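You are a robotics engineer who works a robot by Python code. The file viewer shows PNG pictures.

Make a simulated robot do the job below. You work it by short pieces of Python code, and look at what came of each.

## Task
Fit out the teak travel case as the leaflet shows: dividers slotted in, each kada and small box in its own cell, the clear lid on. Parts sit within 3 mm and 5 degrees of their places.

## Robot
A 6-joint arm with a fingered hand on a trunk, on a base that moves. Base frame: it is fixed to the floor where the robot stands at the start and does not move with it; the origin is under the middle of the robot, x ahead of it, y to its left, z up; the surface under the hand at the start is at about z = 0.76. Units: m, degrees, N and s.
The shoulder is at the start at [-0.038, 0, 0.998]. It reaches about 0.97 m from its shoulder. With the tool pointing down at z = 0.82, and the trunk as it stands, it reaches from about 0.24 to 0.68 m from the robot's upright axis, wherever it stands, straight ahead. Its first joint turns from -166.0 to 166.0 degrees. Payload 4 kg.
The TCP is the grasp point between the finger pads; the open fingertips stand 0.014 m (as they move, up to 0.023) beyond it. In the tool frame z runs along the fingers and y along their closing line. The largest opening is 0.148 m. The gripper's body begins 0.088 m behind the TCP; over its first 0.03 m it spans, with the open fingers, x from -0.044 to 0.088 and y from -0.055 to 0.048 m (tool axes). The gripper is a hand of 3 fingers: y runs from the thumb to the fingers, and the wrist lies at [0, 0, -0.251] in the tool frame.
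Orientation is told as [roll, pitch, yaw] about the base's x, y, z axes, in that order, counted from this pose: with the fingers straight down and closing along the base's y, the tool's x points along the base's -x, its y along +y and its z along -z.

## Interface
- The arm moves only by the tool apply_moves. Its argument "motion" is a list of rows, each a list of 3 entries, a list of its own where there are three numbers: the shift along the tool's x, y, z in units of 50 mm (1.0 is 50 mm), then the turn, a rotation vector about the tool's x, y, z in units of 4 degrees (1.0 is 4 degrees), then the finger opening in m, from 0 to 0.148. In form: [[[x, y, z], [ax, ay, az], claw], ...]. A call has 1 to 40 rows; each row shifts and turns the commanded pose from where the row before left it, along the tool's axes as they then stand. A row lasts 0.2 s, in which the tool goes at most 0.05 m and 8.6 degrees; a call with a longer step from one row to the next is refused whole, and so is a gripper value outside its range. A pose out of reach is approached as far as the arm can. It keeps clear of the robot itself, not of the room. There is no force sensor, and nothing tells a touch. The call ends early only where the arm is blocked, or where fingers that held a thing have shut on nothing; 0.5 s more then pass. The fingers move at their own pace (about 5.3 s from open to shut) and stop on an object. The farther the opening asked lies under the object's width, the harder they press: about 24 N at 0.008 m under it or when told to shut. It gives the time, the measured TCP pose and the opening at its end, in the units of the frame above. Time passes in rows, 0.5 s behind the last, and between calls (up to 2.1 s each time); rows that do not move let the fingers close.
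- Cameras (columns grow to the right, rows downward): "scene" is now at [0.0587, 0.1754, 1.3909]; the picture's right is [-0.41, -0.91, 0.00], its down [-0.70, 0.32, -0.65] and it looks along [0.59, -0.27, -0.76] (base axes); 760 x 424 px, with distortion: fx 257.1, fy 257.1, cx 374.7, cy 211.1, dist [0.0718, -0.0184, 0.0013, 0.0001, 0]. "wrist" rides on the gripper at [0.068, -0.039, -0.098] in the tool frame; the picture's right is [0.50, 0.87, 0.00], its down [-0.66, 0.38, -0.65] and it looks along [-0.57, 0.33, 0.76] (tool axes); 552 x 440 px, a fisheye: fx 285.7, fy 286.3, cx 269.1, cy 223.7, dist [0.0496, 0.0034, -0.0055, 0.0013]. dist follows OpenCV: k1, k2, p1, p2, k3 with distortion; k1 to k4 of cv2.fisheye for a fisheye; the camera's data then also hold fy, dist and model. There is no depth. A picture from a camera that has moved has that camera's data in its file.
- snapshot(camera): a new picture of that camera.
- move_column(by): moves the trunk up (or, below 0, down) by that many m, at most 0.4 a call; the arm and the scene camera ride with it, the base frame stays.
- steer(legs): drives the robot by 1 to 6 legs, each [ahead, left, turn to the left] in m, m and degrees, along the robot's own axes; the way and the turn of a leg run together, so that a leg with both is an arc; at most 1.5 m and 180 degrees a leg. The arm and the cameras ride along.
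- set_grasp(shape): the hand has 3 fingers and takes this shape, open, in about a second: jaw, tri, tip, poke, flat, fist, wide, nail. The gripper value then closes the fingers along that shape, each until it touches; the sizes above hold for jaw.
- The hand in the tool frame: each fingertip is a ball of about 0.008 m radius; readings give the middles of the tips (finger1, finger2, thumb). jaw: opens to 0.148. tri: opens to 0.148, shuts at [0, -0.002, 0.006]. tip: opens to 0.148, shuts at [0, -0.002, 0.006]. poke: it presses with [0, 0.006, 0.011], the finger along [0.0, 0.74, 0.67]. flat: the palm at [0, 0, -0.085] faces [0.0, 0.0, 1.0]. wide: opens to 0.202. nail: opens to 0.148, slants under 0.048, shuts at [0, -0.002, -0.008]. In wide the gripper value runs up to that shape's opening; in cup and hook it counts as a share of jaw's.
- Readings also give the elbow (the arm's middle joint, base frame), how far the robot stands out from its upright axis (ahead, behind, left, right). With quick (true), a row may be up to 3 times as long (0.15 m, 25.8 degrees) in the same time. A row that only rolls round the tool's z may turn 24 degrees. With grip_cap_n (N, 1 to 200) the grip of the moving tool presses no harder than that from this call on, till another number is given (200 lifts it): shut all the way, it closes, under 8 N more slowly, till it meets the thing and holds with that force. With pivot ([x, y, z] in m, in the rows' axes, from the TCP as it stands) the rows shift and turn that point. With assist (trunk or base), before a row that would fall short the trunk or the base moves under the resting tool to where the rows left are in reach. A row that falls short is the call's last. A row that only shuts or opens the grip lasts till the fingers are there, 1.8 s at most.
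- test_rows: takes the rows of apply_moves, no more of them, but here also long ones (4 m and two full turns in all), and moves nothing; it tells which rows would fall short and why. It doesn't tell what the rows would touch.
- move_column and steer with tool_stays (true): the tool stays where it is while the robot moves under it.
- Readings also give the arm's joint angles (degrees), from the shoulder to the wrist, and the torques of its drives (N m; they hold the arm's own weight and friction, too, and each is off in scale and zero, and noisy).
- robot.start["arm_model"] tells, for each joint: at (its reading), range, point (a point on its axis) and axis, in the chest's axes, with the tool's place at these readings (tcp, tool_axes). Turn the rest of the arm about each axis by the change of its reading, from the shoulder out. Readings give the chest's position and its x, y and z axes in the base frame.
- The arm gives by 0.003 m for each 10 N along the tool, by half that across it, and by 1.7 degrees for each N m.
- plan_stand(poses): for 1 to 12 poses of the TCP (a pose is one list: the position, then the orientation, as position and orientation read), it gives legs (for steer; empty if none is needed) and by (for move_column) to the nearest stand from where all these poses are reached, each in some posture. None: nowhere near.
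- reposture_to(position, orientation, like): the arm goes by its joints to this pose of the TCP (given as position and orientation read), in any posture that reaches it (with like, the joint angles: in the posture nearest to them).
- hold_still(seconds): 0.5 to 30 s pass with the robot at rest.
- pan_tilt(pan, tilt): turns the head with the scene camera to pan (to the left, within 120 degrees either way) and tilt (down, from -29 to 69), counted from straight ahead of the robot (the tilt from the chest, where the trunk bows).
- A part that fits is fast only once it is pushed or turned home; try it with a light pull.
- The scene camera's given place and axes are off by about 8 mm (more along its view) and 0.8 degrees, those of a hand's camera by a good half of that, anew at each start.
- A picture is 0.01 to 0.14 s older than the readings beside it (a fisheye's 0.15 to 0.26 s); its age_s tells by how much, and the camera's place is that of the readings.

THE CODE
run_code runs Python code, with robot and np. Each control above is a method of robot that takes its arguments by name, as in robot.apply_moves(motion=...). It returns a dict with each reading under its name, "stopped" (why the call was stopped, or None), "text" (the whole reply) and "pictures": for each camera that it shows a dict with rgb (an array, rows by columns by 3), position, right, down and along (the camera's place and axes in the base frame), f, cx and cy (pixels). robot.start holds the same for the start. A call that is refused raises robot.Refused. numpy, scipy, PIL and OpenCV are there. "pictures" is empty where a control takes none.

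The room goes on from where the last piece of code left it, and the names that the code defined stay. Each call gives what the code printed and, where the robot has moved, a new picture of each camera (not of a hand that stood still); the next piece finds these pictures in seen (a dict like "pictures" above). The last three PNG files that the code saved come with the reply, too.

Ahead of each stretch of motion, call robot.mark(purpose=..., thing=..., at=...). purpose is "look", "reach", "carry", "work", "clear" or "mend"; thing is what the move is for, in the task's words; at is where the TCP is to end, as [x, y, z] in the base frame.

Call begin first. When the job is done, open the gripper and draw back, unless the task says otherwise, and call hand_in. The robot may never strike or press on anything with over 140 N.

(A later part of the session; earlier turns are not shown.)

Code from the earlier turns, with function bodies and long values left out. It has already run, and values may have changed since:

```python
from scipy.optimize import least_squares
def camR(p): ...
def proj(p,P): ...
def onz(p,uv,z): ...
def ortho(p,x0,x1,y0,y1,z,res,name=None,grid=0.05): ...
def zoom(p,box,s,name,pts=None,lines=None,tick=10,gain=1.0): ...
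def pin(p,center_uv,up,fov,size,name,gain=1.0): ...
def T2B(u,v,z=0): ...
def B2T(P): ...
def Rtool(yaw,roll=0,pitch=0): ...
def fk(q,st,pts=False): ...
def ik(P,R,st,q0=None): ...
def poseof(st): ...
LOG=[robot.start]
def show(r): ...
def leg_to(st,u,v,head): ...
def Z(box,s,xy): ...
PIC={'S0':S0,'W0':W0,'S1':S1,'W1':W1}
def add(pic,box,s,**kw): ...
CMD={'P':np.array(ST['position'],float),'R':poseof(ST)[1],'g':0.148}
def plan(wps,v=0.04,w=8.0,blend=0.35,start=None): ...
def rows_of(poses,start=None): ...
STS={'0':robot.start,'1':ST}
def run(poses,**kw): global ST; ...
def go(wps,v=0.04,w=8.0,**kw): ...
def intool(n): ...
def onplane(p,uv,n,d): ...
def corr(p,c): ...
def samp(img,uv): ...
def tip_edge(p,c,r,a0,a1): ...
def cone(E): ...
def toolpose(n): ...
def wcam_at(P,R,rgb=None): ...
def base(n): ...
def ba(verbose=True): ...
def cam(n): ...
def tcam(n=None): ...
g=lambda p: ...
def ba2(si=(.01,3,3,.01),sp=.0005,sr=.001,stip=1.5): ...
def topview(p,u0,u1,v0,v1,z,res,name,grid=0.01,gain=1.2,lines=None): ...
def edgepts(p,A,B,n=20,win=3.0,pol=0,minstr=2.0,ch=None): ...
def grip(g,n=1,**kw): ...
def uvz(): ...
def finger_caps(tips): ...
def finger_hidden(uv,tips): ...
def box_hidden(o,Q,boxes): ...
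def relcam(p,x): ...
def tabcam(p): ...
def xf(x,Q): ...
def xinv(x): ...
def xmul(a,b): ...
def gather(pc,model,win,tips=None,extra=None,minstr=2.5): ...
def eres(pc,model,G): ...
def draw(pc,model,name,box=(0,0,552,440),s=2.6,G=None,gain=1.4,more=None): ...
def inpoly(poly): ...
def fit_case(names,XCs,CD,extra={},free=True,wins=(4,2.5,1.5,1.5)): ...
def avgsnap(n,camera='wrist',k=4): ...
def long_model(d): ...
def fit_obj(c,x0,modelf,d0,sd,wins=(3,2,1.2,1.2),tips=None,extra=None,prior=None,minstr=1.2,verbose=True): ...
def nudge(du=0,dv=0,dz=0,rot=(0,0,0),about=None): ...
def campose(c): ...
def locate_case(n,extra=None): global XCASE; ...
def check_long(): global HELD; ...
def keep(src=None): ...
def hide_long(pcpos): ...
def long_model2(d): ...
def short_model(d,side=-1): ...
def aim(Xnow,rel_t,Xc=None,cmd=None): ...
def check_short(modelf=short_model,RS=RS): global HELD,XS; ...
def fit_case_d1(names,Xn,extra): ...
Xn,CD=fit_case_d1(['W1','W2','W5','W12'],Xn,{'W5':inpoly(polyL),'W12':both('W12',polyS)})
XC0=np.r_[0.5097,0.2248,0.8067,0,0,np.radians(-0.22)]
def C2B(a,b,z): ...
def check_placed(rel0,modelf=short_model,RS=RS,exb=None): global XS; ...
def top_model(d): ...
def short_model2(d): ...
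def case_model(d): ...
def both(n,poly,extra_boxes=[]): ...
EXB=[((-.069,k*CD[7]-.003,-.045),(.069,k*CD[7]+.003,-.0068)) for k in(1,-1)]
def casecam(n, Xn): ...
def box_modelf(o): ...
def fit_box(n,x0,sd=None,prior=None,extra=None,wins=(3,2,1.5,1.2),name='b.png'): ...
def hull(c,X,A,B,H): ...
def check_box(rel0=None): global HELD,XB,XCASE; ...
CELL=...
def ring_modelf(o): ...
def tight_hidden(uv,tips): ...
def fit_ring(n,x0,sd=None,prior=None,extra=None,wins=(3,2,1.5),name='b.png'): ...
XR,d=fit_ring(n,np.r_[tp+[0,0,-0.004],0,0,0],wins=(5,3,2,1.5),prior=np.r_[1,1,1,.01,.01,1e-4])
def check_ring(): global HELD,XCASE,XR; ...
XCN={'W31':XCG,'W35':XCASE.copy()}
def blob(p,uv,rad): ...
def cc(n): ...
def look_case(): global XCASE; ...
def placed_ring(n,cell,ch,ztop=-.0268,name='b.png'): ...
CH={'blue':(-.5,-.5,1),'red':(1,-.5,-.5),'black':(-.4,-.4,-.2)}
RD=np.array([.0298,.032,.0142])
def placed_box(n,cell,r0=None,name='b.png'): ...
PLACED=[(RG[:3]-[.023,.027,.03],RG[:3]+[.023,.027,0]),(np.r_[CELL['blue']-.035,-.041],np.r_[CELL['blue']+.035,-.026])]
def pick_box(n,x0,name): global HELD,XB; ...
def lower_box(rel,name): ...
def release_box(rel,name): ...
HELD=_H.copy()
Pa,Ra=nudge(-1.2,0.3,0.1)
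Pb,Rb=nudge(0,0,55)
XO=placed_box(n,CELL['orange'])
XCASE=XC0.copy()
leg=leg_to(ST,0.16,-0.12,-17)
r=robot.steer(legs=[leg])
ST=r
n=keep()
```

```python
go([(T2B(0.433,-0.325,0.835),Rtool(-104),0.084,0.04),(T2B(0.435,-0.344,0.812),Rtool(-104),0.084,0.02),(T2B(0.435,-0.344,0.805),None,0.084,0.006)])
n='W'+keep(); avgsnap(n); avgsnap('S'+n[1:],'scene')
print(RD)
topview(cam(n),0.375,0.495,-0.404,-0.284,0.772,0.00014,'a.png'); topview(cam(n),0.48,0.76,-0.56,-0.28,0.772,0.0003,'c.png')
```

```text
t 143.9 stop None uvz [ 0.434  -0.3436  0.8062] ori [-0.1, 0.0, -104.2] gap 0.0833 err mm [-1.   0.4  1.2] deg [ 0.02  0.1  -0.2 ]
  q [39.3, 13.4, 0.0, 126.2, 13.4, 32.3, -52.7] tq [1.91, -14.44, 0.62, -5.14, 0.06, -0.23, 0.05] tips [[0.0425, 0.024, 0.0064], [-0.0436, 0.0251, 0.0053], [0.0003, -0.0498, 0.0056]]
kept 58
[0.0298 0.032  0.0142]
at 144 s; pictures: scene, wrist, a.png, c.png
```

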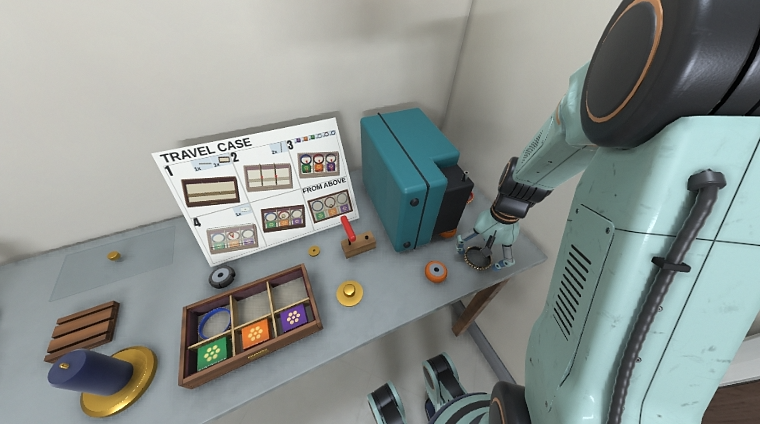

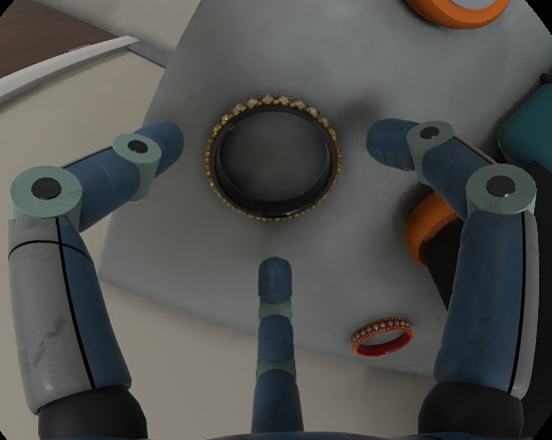

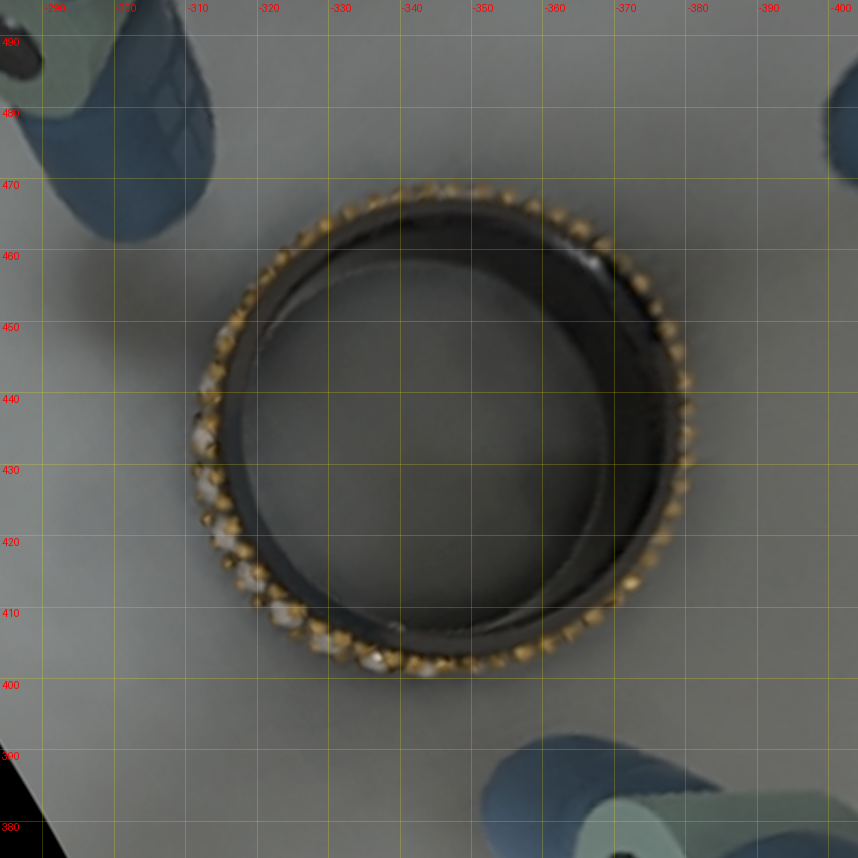

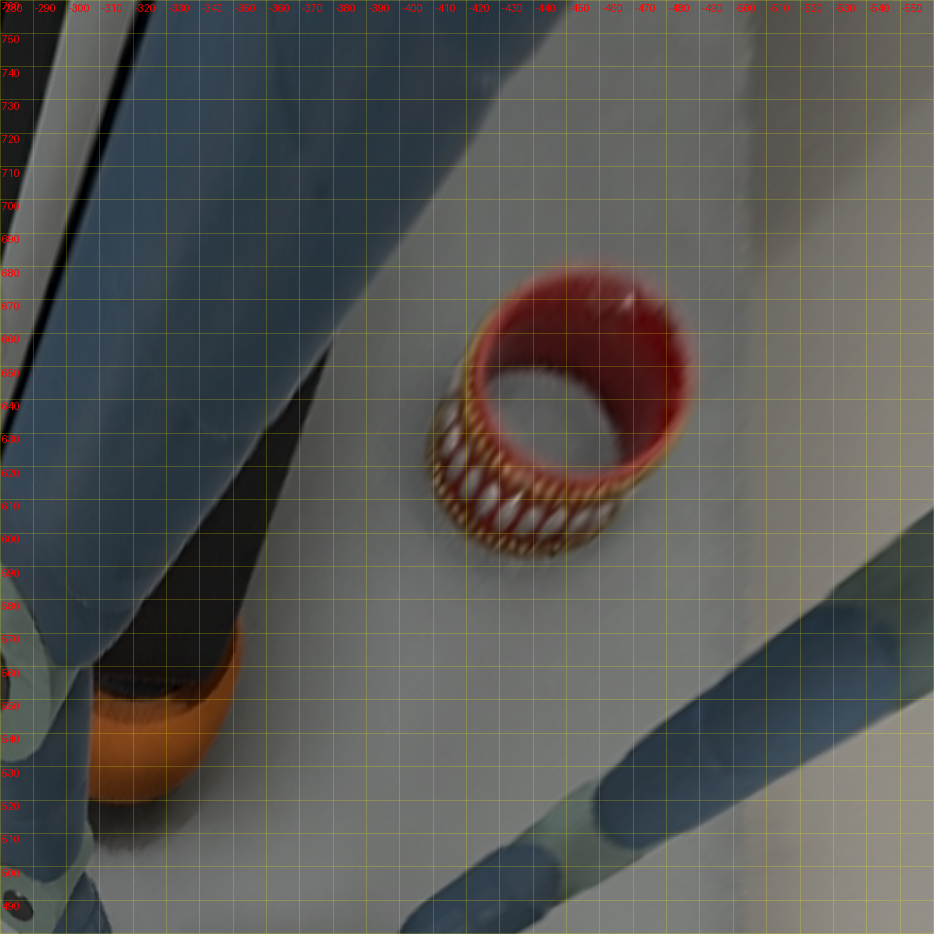

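```python
from scipy.optimize import minimize
from scipy.ndimage import gaussian_filter, map_coordinates
def yellow(rgb,s=0.8):
    f=rgb.astype(float); return gaussian_filter(np.clip(np.minimum(f[...,0],f[...,1]*1.3)-f[...,2],0,None),s)
def bead_pts(c,X,Rb=.0333,zb=-.0015,win=.003,hid=None,thr=12,N=120):
    Y=yellow(c['rgb']); out=[]; rs=np.linspace(-win,win,31)
    for a in np.arange(N)*2*np.pi/N:
        e=np.array([np.cos(a),np.sin(a),0]); Q=xf(X,(Rb+rs)[:,None]*e+[0,0,zb]); uv=proj(c,Q)
        if hid is not None and hid(Q[[5,15,25]],uv[[5,15,25]]).any(): continue
        y=map_coordinates(Y,[uv[:,1],uv[:,0]],order=1); i=y.argmax()
        if y[i]<thr or i in(0,30): continue
        w=np.clip(y-.6*y[i],0,None); out.append(np.r_[a,(uv*w[:,None]).sum(0)/w.sum(),y[i]])
    return np.array(out)
def fit_beads(c,x0,Rb=.0333,zb=-.0015,hid=None,freez=True,freeR=False,far=-0.35,name='b.png',wins=(.004,.003,.0025),thr=12):
    X=np.array(x0,float); R_=Rb
    for win in wins:
        B=bead_pts(c,X,R_,zb,win,hid,thr); o=relcam(c,X)['position']
        B=B[(np.c_[np.cos(B[:,0]),np.sin(B[:,0])]@o[:2])<Rb*1.0+ (0 if far is not None else 1)]
        def res(p):
            Xp=np.r_[p[:2],p[2] if freez else X[2],X[3:]]; cr=relcam(c,Xp)
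            Q=np.array([onz(cr,b[1:3],zb) for b in B]); return (np.hypot(Q[:,0],Q[:,1])-(p[3] if freeR else R_))*1000
        s=least_squares(res,np.r_[X[:3],R_],x_scale=1e-3,loss='cauchy',f_scale=.3); X[:2]=s.x[:2]
        if freez: X[2]=s.x[2]
        if freeR: R_=s.x[3]
    print('beads',(X[:3]*1000).round(2),'R',round(R_*1000,2),len(B),'med mm',np.median(np.abs(s.fun)).round(3))
    from PIL import Image,ImageDraw
    u,v=proj(c,X[:3]); bx=(int(u)-110,int(v)-110,int(u)+110,int(v)+110); im=Image.fromarray(np.clip(c['rgb']*1.6,0,255).astype(np.uint8)).crop(bx).resize((990,990),Image.BICUBIC); d=ImageDraw.Draw(im)
    T=lambda p:((p[0]+.5-bx[0])*4.5,(p[1]+.5-bx[1])*4.5); an=np.linspace(0,2*np.pi,121)
    for rr,zz,col in((R_,zb,'lime'),(RD[0],-.0005,'cyan'),(RD[0],-RD[2]+.0005,'cyan')):
        for p in proj(c,xf(X,np.c_[rr*np.cos(an),rr*np.sin(an),zz+0*an])): x,y=T(p); d.ellipse((x-.7,y-.7,x+.7,y+.7),fill=col)
    for b in B: x,y=T(b[1:3]); d.ellipse((x-1.5,y-1.5,x+1.5,y+1.5),fill='red')
    im.save(name); return X,R_
tP,tR=toolpose('34'); Xb,_=fit_ring('W34',np.r_[B2T(tP)+[0,0,-.003],0,0,0],wins=(5,3,2,1.5),prior=np.r_[1,1,1,.01,.01,1e-4],name='c.png'); print('blue in tool',tR.T@(T2B(*Xb[:3])-tP)*1000)
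```

```text
pose [500.47 664.71 786.41] [-0.25 -0.31  0.  ] sd [0.03 0.07 0.1 ] [0.09 0.11 0.01] dims [29.8 32.  14.2] 100 med 0.2
blue in tool [-0.9446  0.7787  2.982 ]
at 144 s; pictures: c.png
```

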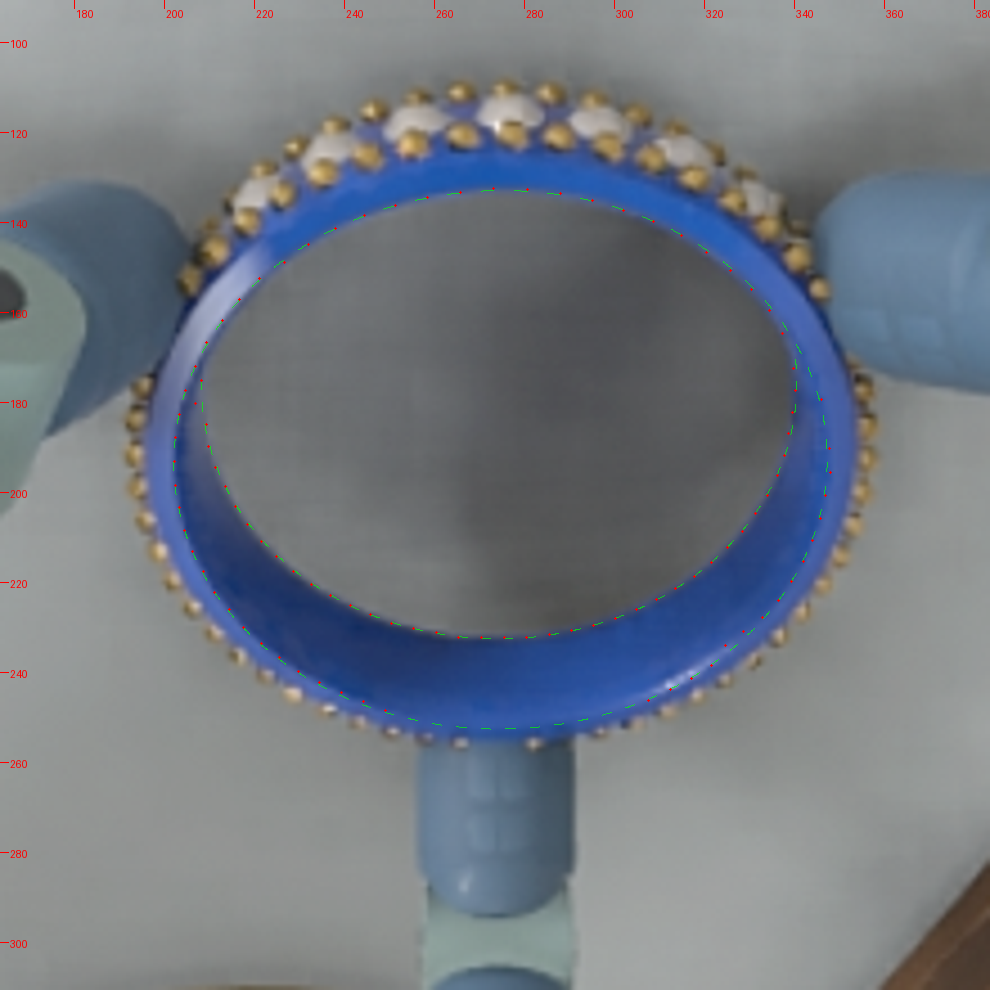

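```python
c=tabcam(cam('W34'))
Xq,Rq=fit_beads(c,Xb,zb=-.0015,freeR=True,far=None,name='c.png',wins=(.002,.0016,.0016)); print((Xq-Xb)[:3]*1000)
Xq,Rq=fit_beads(c,Xb,zb=-.0015,freeR=True,freez=False,far=None,name='c.png',wins=(.002,.0016,.0016)); print((Xq-Xb)[:3]*1000)
c=tabcam(cam('W58'))
XK,_=fit_beads(c,np.r_[0.435,-0.346,0.7735,0,0,0],Rb=Rq,zb=-.0015,far=None,name='a.png',wins=(.003,.002,.002),thr=8)
XK2,_=fit_ring('W58',XK,wins=(2,1.5),prior=np.r_[1,1,.002,.002,.002,1e-4])
```

```text
beads [480.55 730.92 881.95] R 0.0 2 med mm 0.0
[-19.9115  66.2053  95.5462]
beads [500.58 664.58 786.41] R 34.2 73 med mm 0.11
[ 0.1166 -0.1304  0.    ]
beads [ 436.12 -348.39  770.27] R 34.2 118 med mm 0.156
pose [ 435.65 -347.99  771.3 ] [-0.04 -1.62 -0.  ] sd [0.05 0.07 0.14] [0.1  0.15 0.01] dims [29.8 32.  14.2] 103 med 0.25
at 144 s; pictures: c.png, a.png, b.png
```

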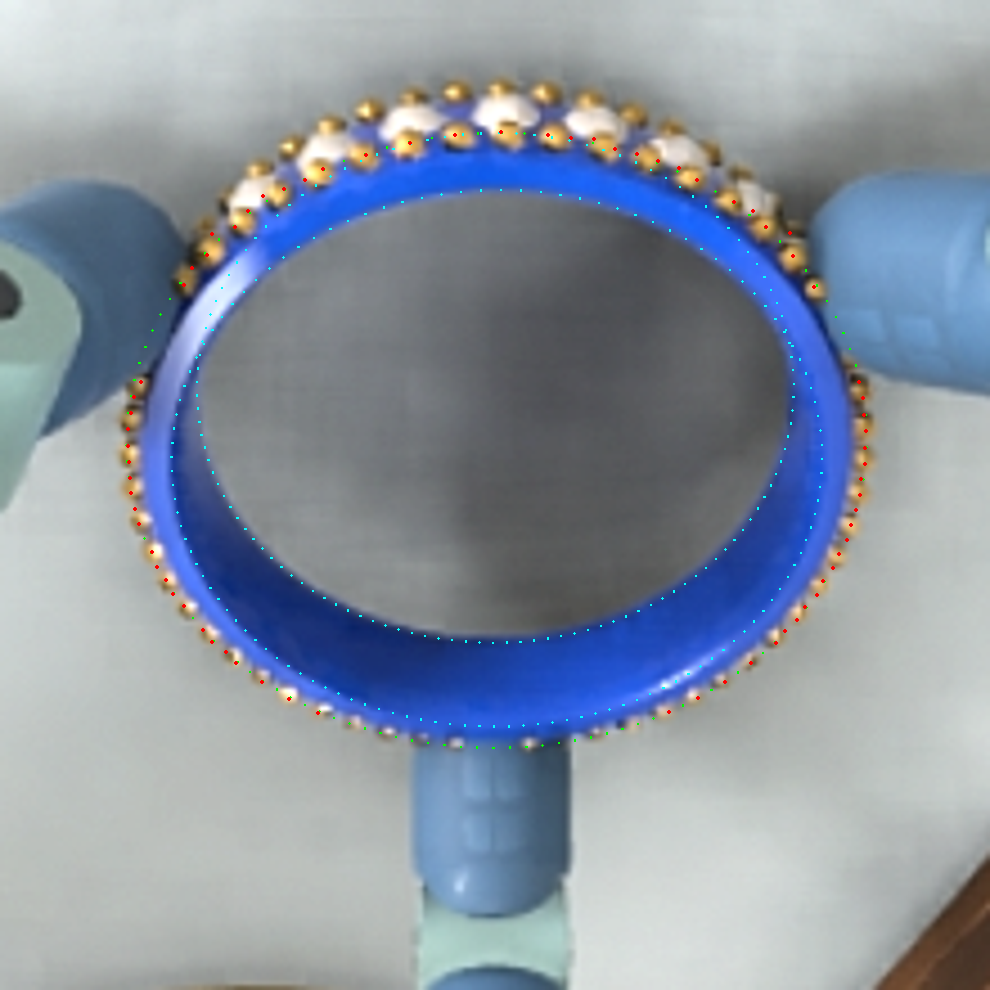

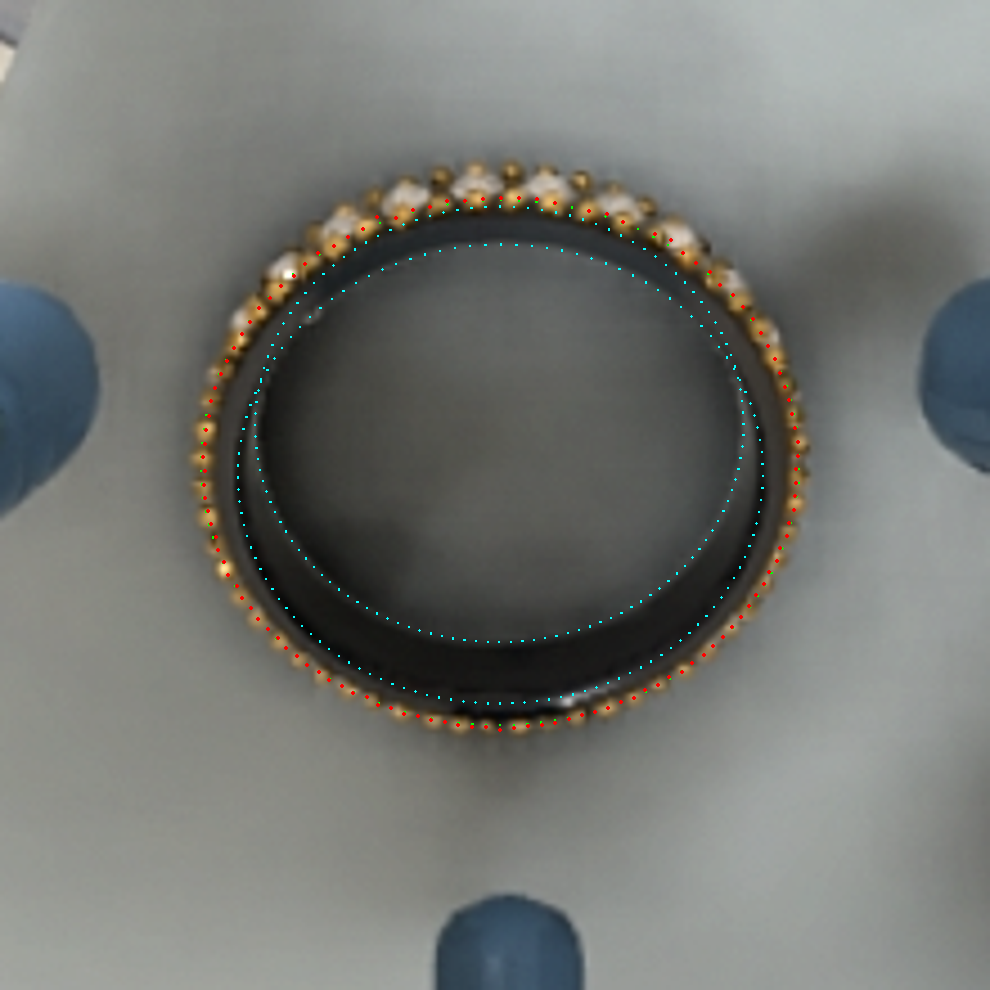

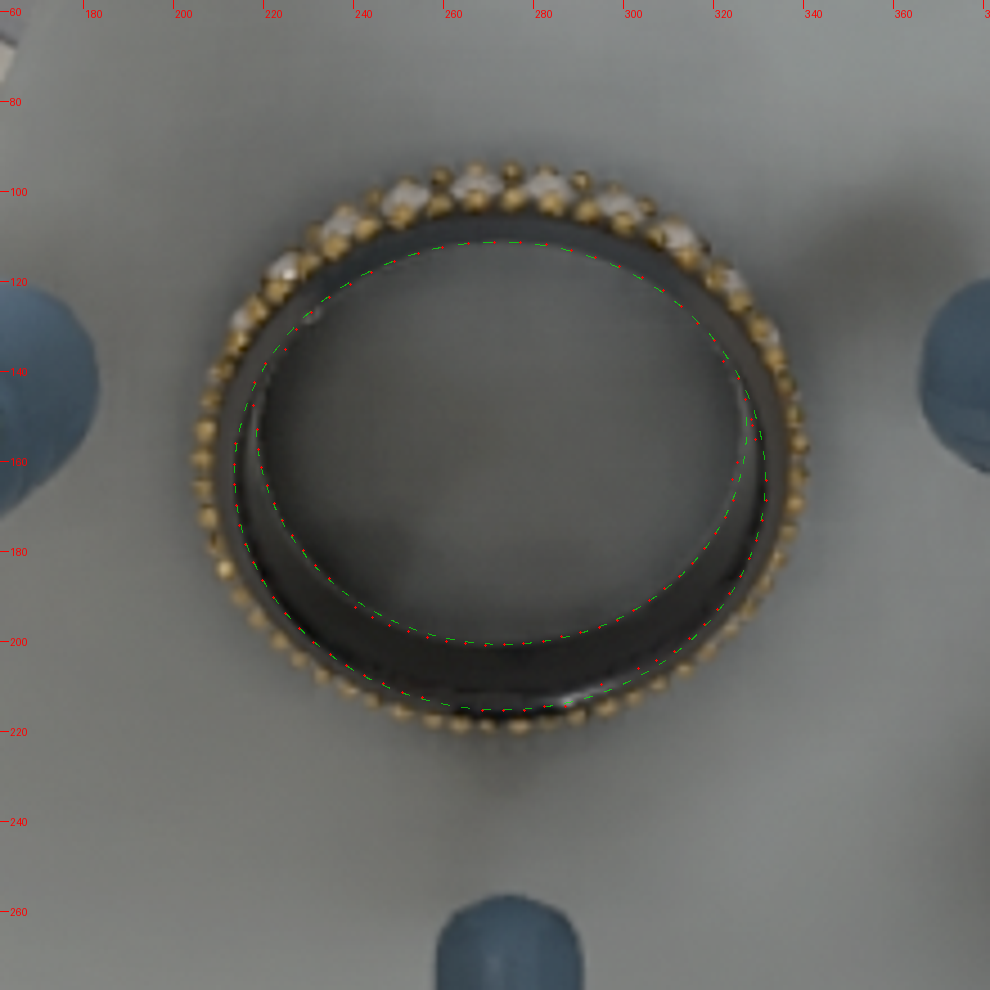

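```python
RB=Rq
def pick_ring(X,name,z=0.7755):
    global HELD,XR
    P=T2B(X[0],X[1],z)-CMD['R']@np.array([-.0009,.0008,0]); R=CMD['R']
    robot.mark(purpose='reach',thing=name+' kada',at=P.tolist())
    ps=plan([(P+[0,0,.016],R,0.084,0.012),(P,R,0.084,0.008)])
    run(ps+[(P,R,0.058),(P,R,0.058)])
    robot.mark(purpose='carry',thing=name+' kada',at=C2B(26.9,CELL[name][1]*1000,11.5).tolist())
    go([(P+[0,0,0.014],None,None,0.007)])
    n='W'+keep(); avgsnap(n); tP,tR=toolpose(n[1:])
    XR,_=fit_ring(n,np.r_[B2T(tP+tR@[-.0009,.0008,.003]),0,0,0],wins=(4,3,2,1.5),prior=np.r_[1,1,1,.02,.02,1e-4]); HELD=xmul(xinv(campose(tabcam(cam(n)))),XR)
    print('in tool',tR.T@(T2B(*XR[:3])-tP)*1000); return n
n=pick_ring(np.r_[0.4358,-0.3478],'black')
fit_beads(tabcam(cam(n)),XR,Rb=RB,far=None,name='a.png',wins=(.002,.0016,.0016),thr=8)
```

```text
t 146.3 stop None uvz [ 0.4345 -0.3471  0.776 ] ori [-0.2, 0.0, -104.2] gap 0.065 err mm [-0.5 -0.2  0.5] deg [ 0.05  0.19 -0.2 ]
  q [39.0, 17.5, 0.0, 126.5, 15.2, 28.0, -54.4] tq [2.33, -15.07, 0.48, -5.02, 0.15, -0.1, 0.03] tips [[0.0352, 0.0199, 0.005], [-0.0351, 0.0192, 0.0044], [-0.0003, -0.039, 0.005]]
t 147.4 stop None uvz [ 0.4361 -0.3479  0.7906] ori [-0.1, -0.1, -104.2] gap 0.065 err mm [ 1.1 -1.   1.1] deg [-0.07  0.12 -0.2 ]
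  q [39.2, 15.5, 0.0, 126.1, 14.2, 30.2, -53.5] tq [2.24, -14.15, 0.55, -5.7, 0.16, -0.05, -0.02] tips [[0.0352, 0.0199, 0.005], [-0.0351, 0.0192, 0.0044], [-0.0003, -0.039, 0.005]]
kept 59
pose [ 436.52 -347.89  787.54] [-0.97 -0.33 -0.  ] sd [0.05 0.07 0.12] [0.11 0.13 0.01] dims [29.8 32.  14.2] 96 med 0.23
in tool [-0.7603  1.1744  3.0654]
beads [ 436.92 -348.68  786.15] R 34.2 101 med mm 0.122
at 147 s; pictures: scene, wrist, b.png, a.png
```

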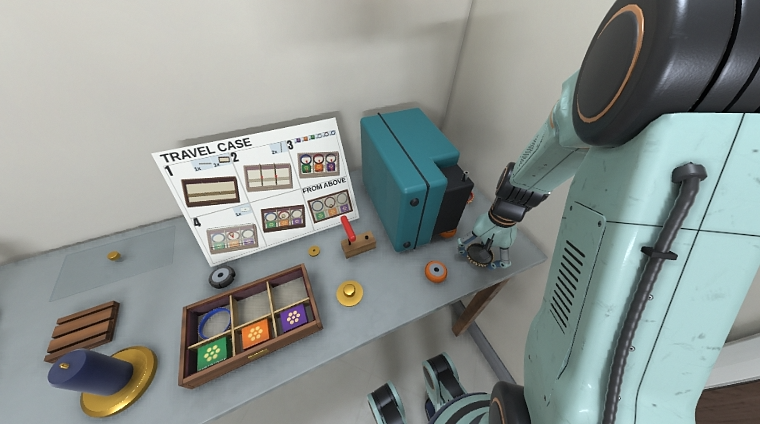

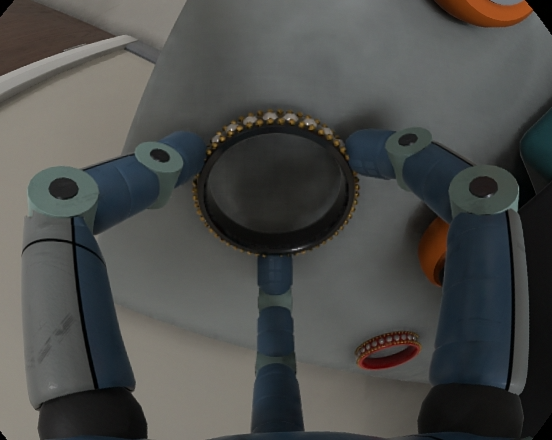

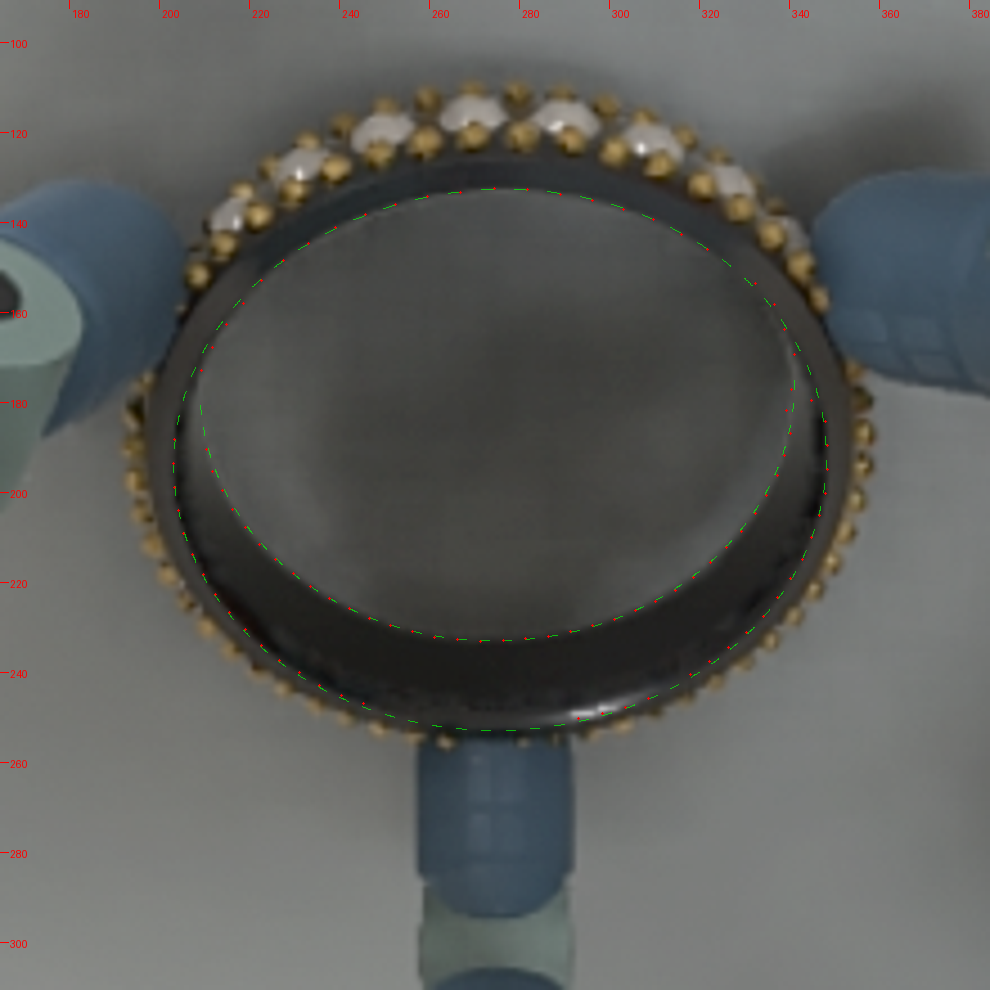

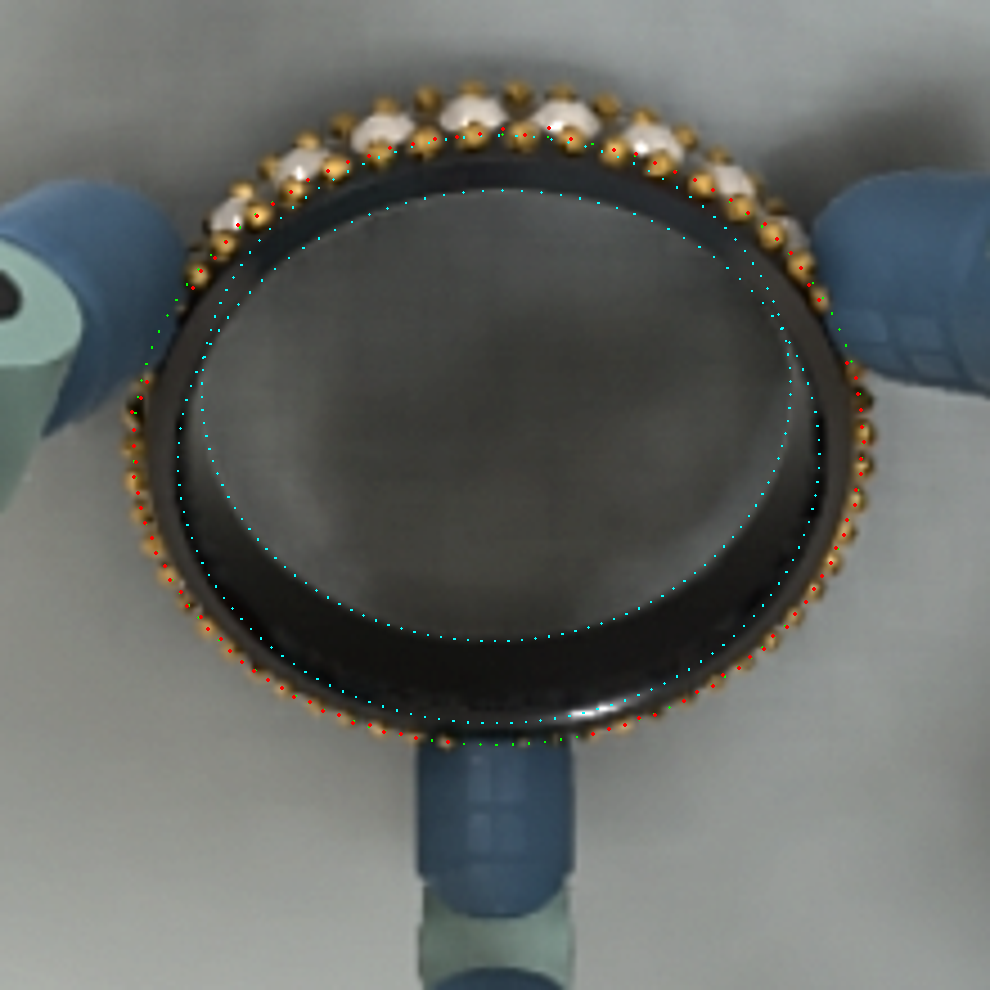

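```python
PH=C2B(26.0,-80.2,26)
ps=plan([(T2B(0.434,-0.325,0.845),Rtool(-104),None,0.025),(T2B(0.442,-0.03,0.852),Rtool(-98),None,0.04),(T2B(0.532,0.137,0.852),Rtool(-92),None,0.035),(PH+[0,0,.005],Rtool(-92),None,0.015),(PH,None,None,0.004)])
print(robot.test_rows(motion=rows_of(ps))['text']); run(ps)
rel,n=check_ring()
```

```text
every row is in reach
fingertips at the last pose, as now bent (base frame): [[0.576, 0.016, 0.828], [0.574, -0.054, 0.828], [0.516, -0.017, 0.828]]
t 151.6 stop None uvz [0.5364 0.1442 0.8319] ori [-0.1, 0.1, -92.4] gap 0.065 err mm [ 1.  -0.3 -0.8] deg [ 0.1  0.1 -0.4]
  q [-32.7, 19.8, 0.0, 106.8, -8.5, 44.2, 24.0] tq [-1.1, -18.12, 0.39, -6.39, 0.19, -0.21, 0.02] tips [[0.035, 0.019, 0.0043], [-0.0338, 0.0194, 0.0048], [0.0002, -0.0403, 0.0044]]
kept 60
pose [536.52 144.05 829.05] [-0.07  0.34  0.  ] sd [0.05 0.05 0.09] [0.12 0.11 0.01] dims [29.8 32.  14.2] 98 med 0.25
W60 [511.1 223.8 805.1] [-0.52  0.21 -0.47] 95 med 0.14
 in case [ 25.9845 -79.7105  23.2903] [0.4541 0.1276 0.4668] tips [[34.2, -40.8, 22.3], [52.5, -107.2, 21.1], [-14.0, -89.9, 21.7]]
at 152 s; pictures: scene, wrist, b.png, a.png
```

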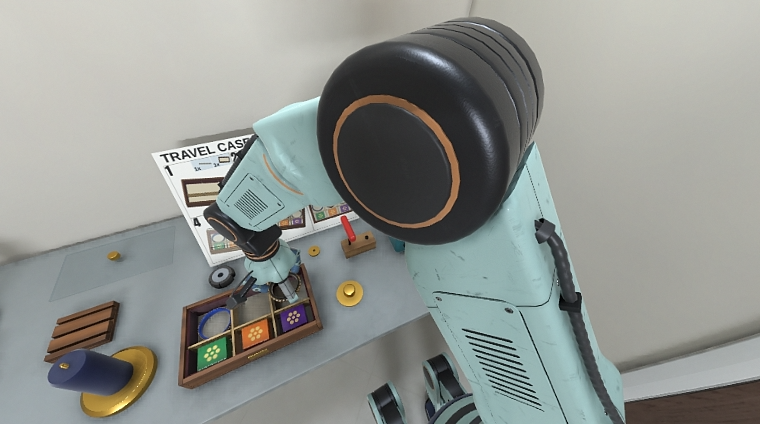

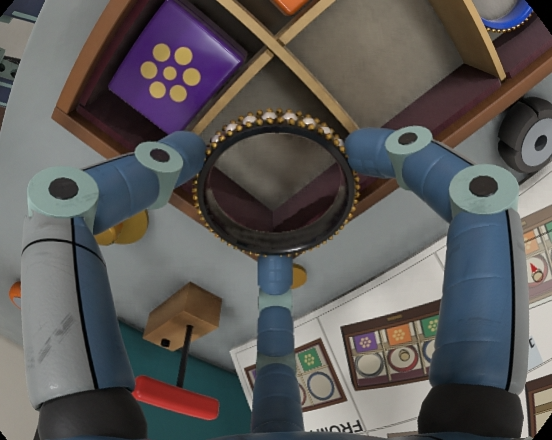

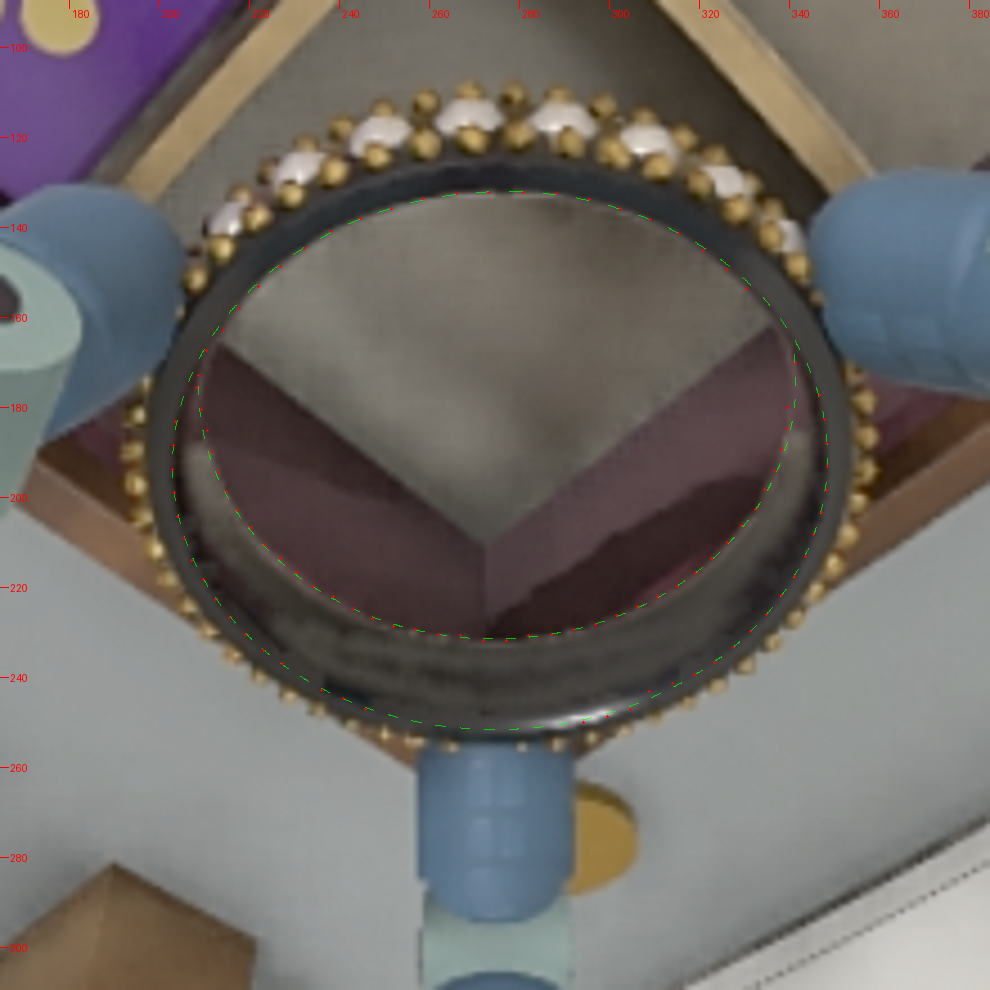

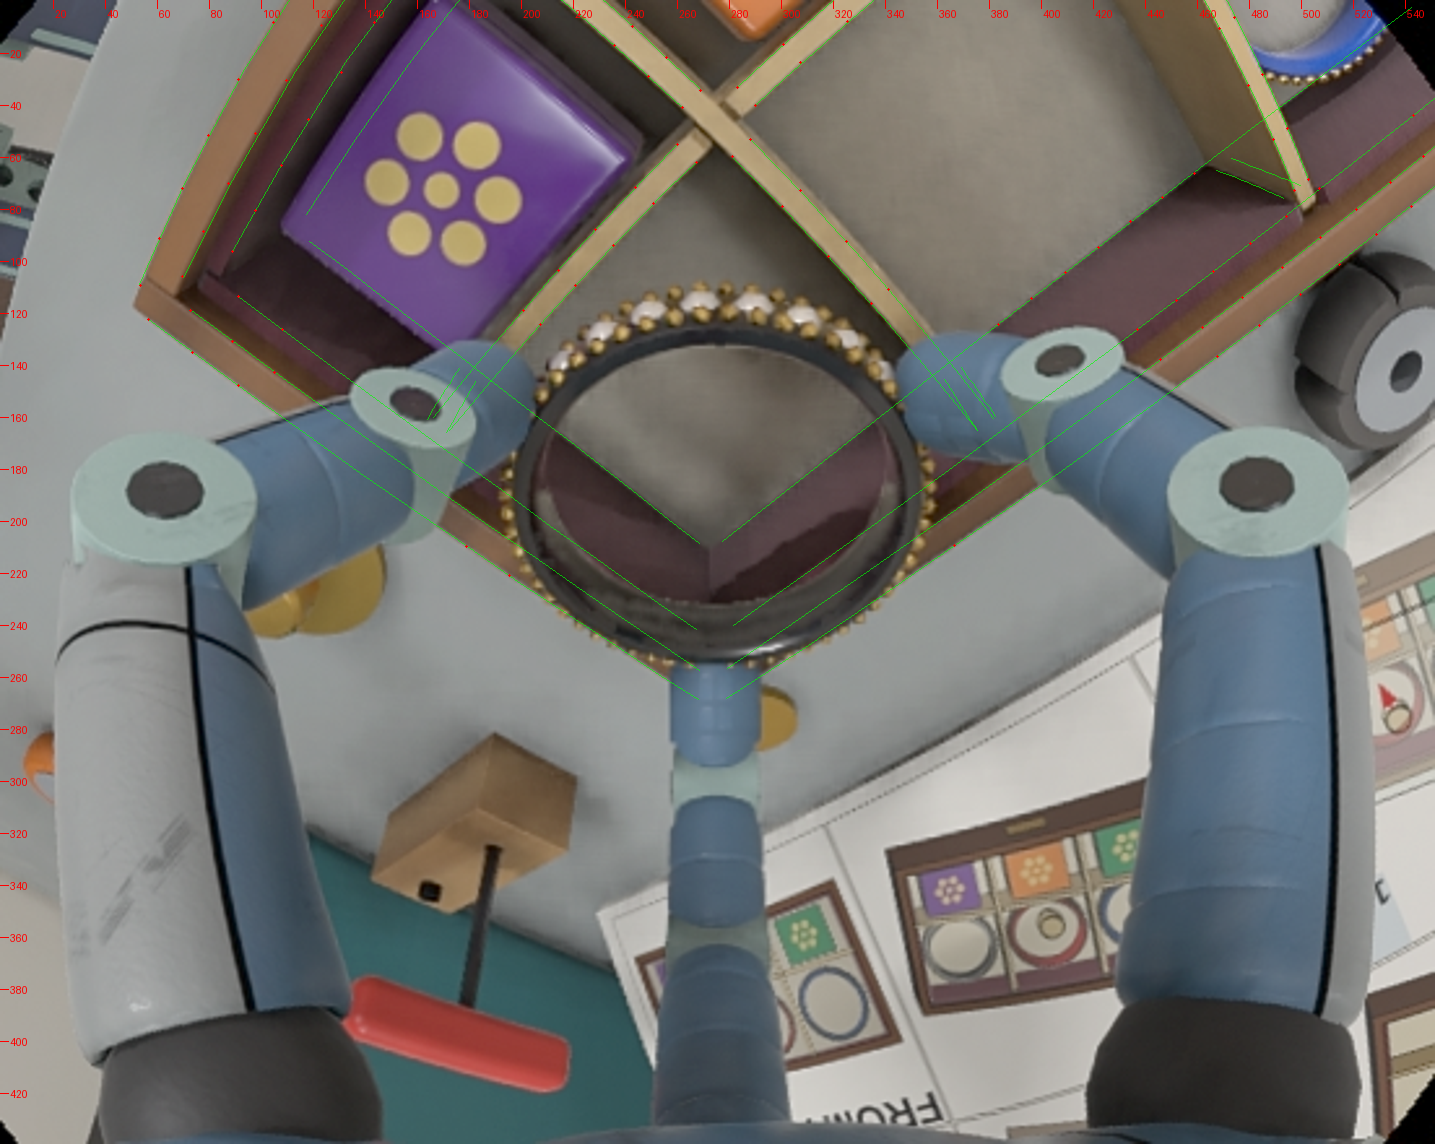

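```python
P,R=aim(XR,np.r_[CELL['black'],.0088,rel[3:]]); print(B2T(P-CMD['P'])*1000)
go([(P+[0,0,.003],R,None,0.007),(P,R,None,0.003)])
rel,n=check_ring()
```

```text
[  0.8537  -1.1288 -14.4839]
t 152.8 stop None uvz [0.5368 0.1449 0.8169] ori [-0.1, 0.1, -92.4] gap 0.0648 err mm [ 0.6  1.5 -1.3] deg [ 0.1  0.1 -0.4]
  q [-32.4, 21.3, 0.0, 107.2, -8.7, 42.3, 24.1] tq [-1.38, -17.99, 0.56, -6.66, 0.12, -0.22, 0.06] tips [[0.035, 0.019, 0.0043], [-0.0348, 0.0199, 0.0052], [0.0002, -0.0403, 0.0044]]
kept 61
pose [537.1  143.51 814.2 ] [-0.32  0.13 -0.  ] sd [0.07 0.04 0.11] [0.12 0.11 0.01] dims [29.8 32.  14.2] 93 med 0.19
W61 [511.4 224.8 805.1] [-0.52  0.24 -0.43] 99 med 0.18
 in case [ 26.2655 -81.1743   8.4594] [ 0.2004 -0.1142  0.4329] tips [[34.7, -42.0, 7.6], [53.7, -109.2, 6.0], [-13.5, -91.1, 6.9]]
at 153 s; pictures: scene, wrist, b.png, a.png
```

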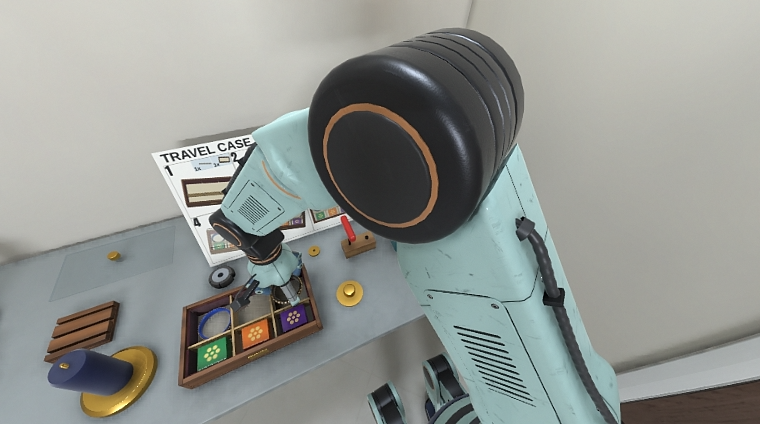

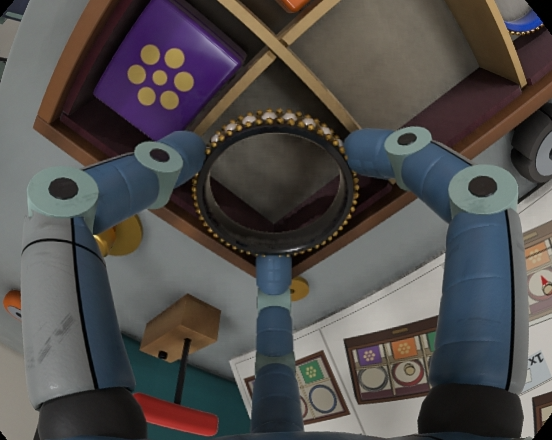

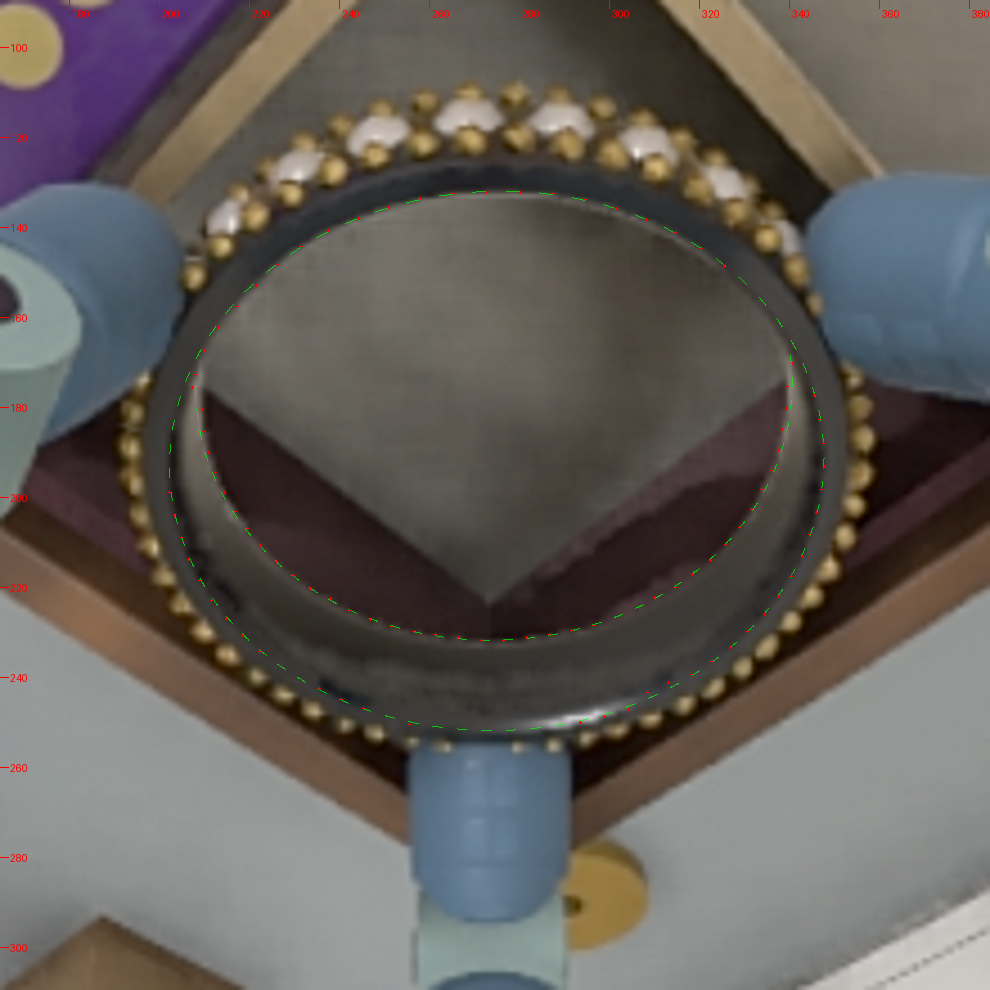

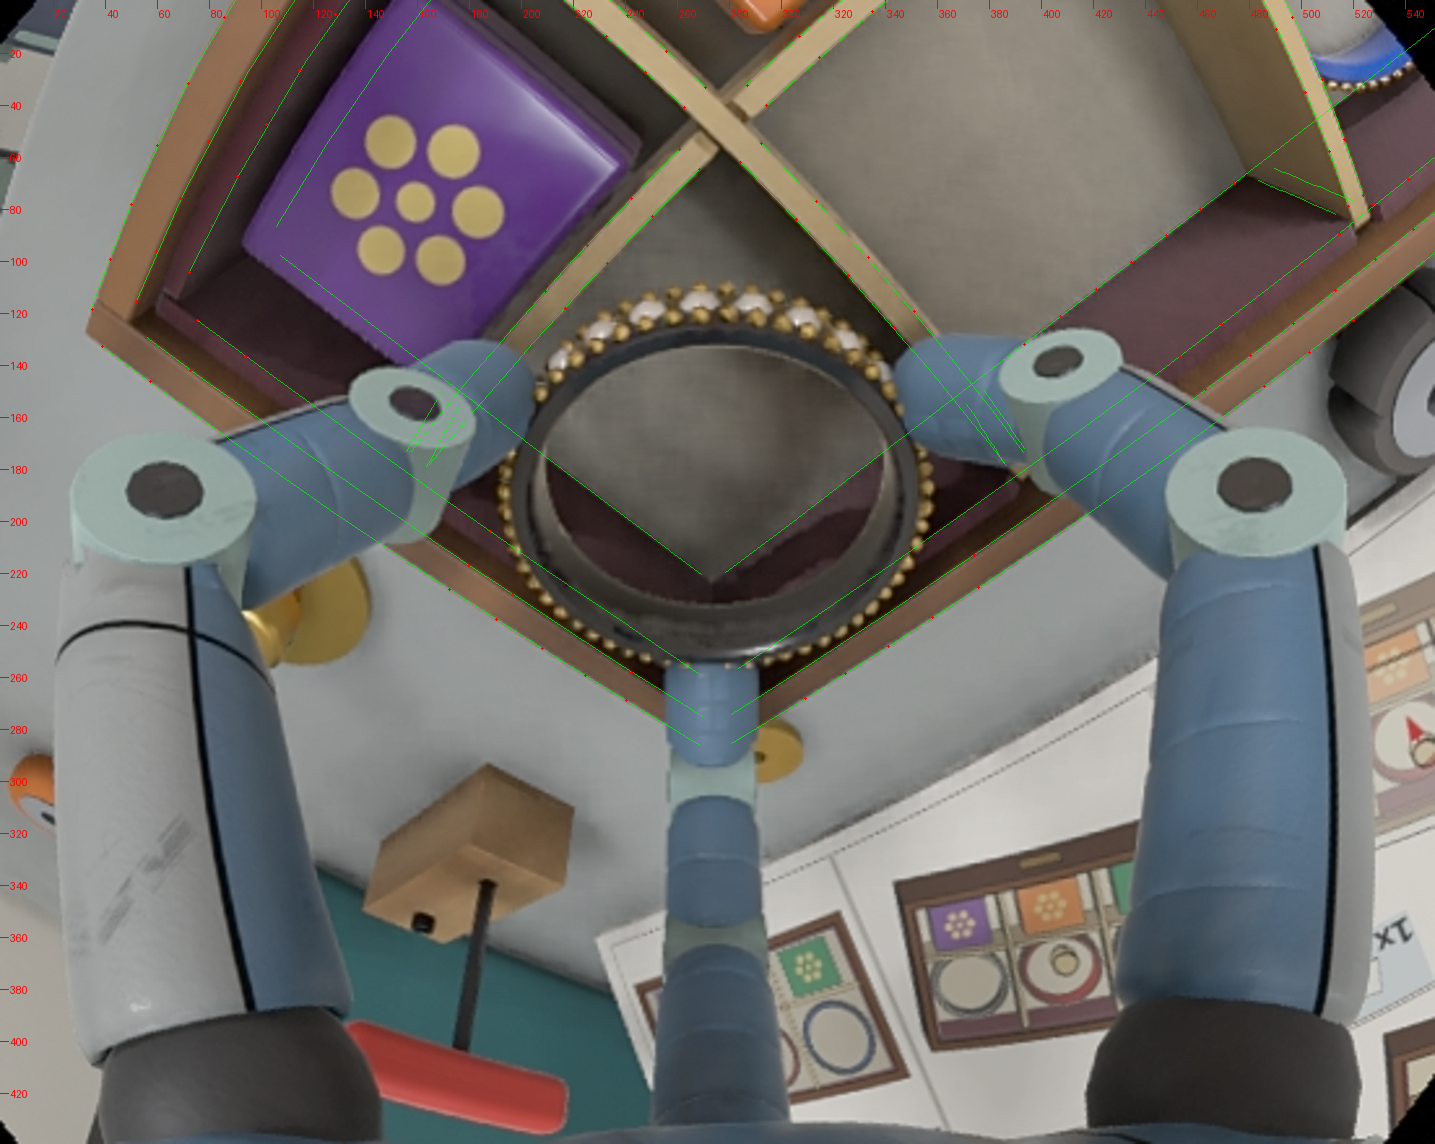

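```python
robot.mark(purpose='clear',thing='black kada',at=CMD['P'].tolist())
grip(0.080)
n=look_case(); x=placed_ring(n,CELL['black'],CH['black'])
c=cc(n); bxs=case_model(CD)[1]+EXB+[((CD[6]-.003,-.123,-.045),(CD[6]+.003,.123,-.0068))]
Xk,_=fit_beads(c,np.r_[x[:2],-.0266,0,0,0],Rb=RB,freez=False,far=None,hid=lambda Q,uv:box_hidden(c['position'],Q,bxs),name='c.png',wins=(.0025,.002,.002),thr=8); print((Xk[:2]-CELL['black'])*1000)
```

```text
t 153.8 stop None uvz [0.5368 0.145  0.8174] ori [-0.1, 0.2, -92.4] gap 0.0796 err mm [ 0.5  1.6 -0.8] deg [ 0.2   0.09 -0.4 ]
  q [-32.4, 21.3, 0.0, 107.2, -8.7, 42.3, 24.1] tq [-1.07, -17.57, 0.61, -6.63, 0.18, -0.14, 0.01] tips [[0.0414, 0.0228, 0.0059], [-0.0404, 0.0246, 0.0061], [0.0003, -0.0477, 0.0058]]
kept 62
W62 [511.  224.  806.6] [-0.45  0.29 -0.45] 122 med 0.17
 tcp [ 25.8 -79.9  10.5] tips [[37.1, -33.9, 5.2], [60.1, -112.4, 4.2], [-20.3, -91.9, 4.5]]
coarse [0. 1. 0.]
ring off centre mm [-0.28  0.69] R 29.88 83 med 0.22615173527310325
beads [ 26.69 -79.47 -26.6 ] R 34.2 100 med mm 0.266
[-0.2133  1.2297]
at 154 s; pictures: scene, wrist, a.png, b.png, c.png
```

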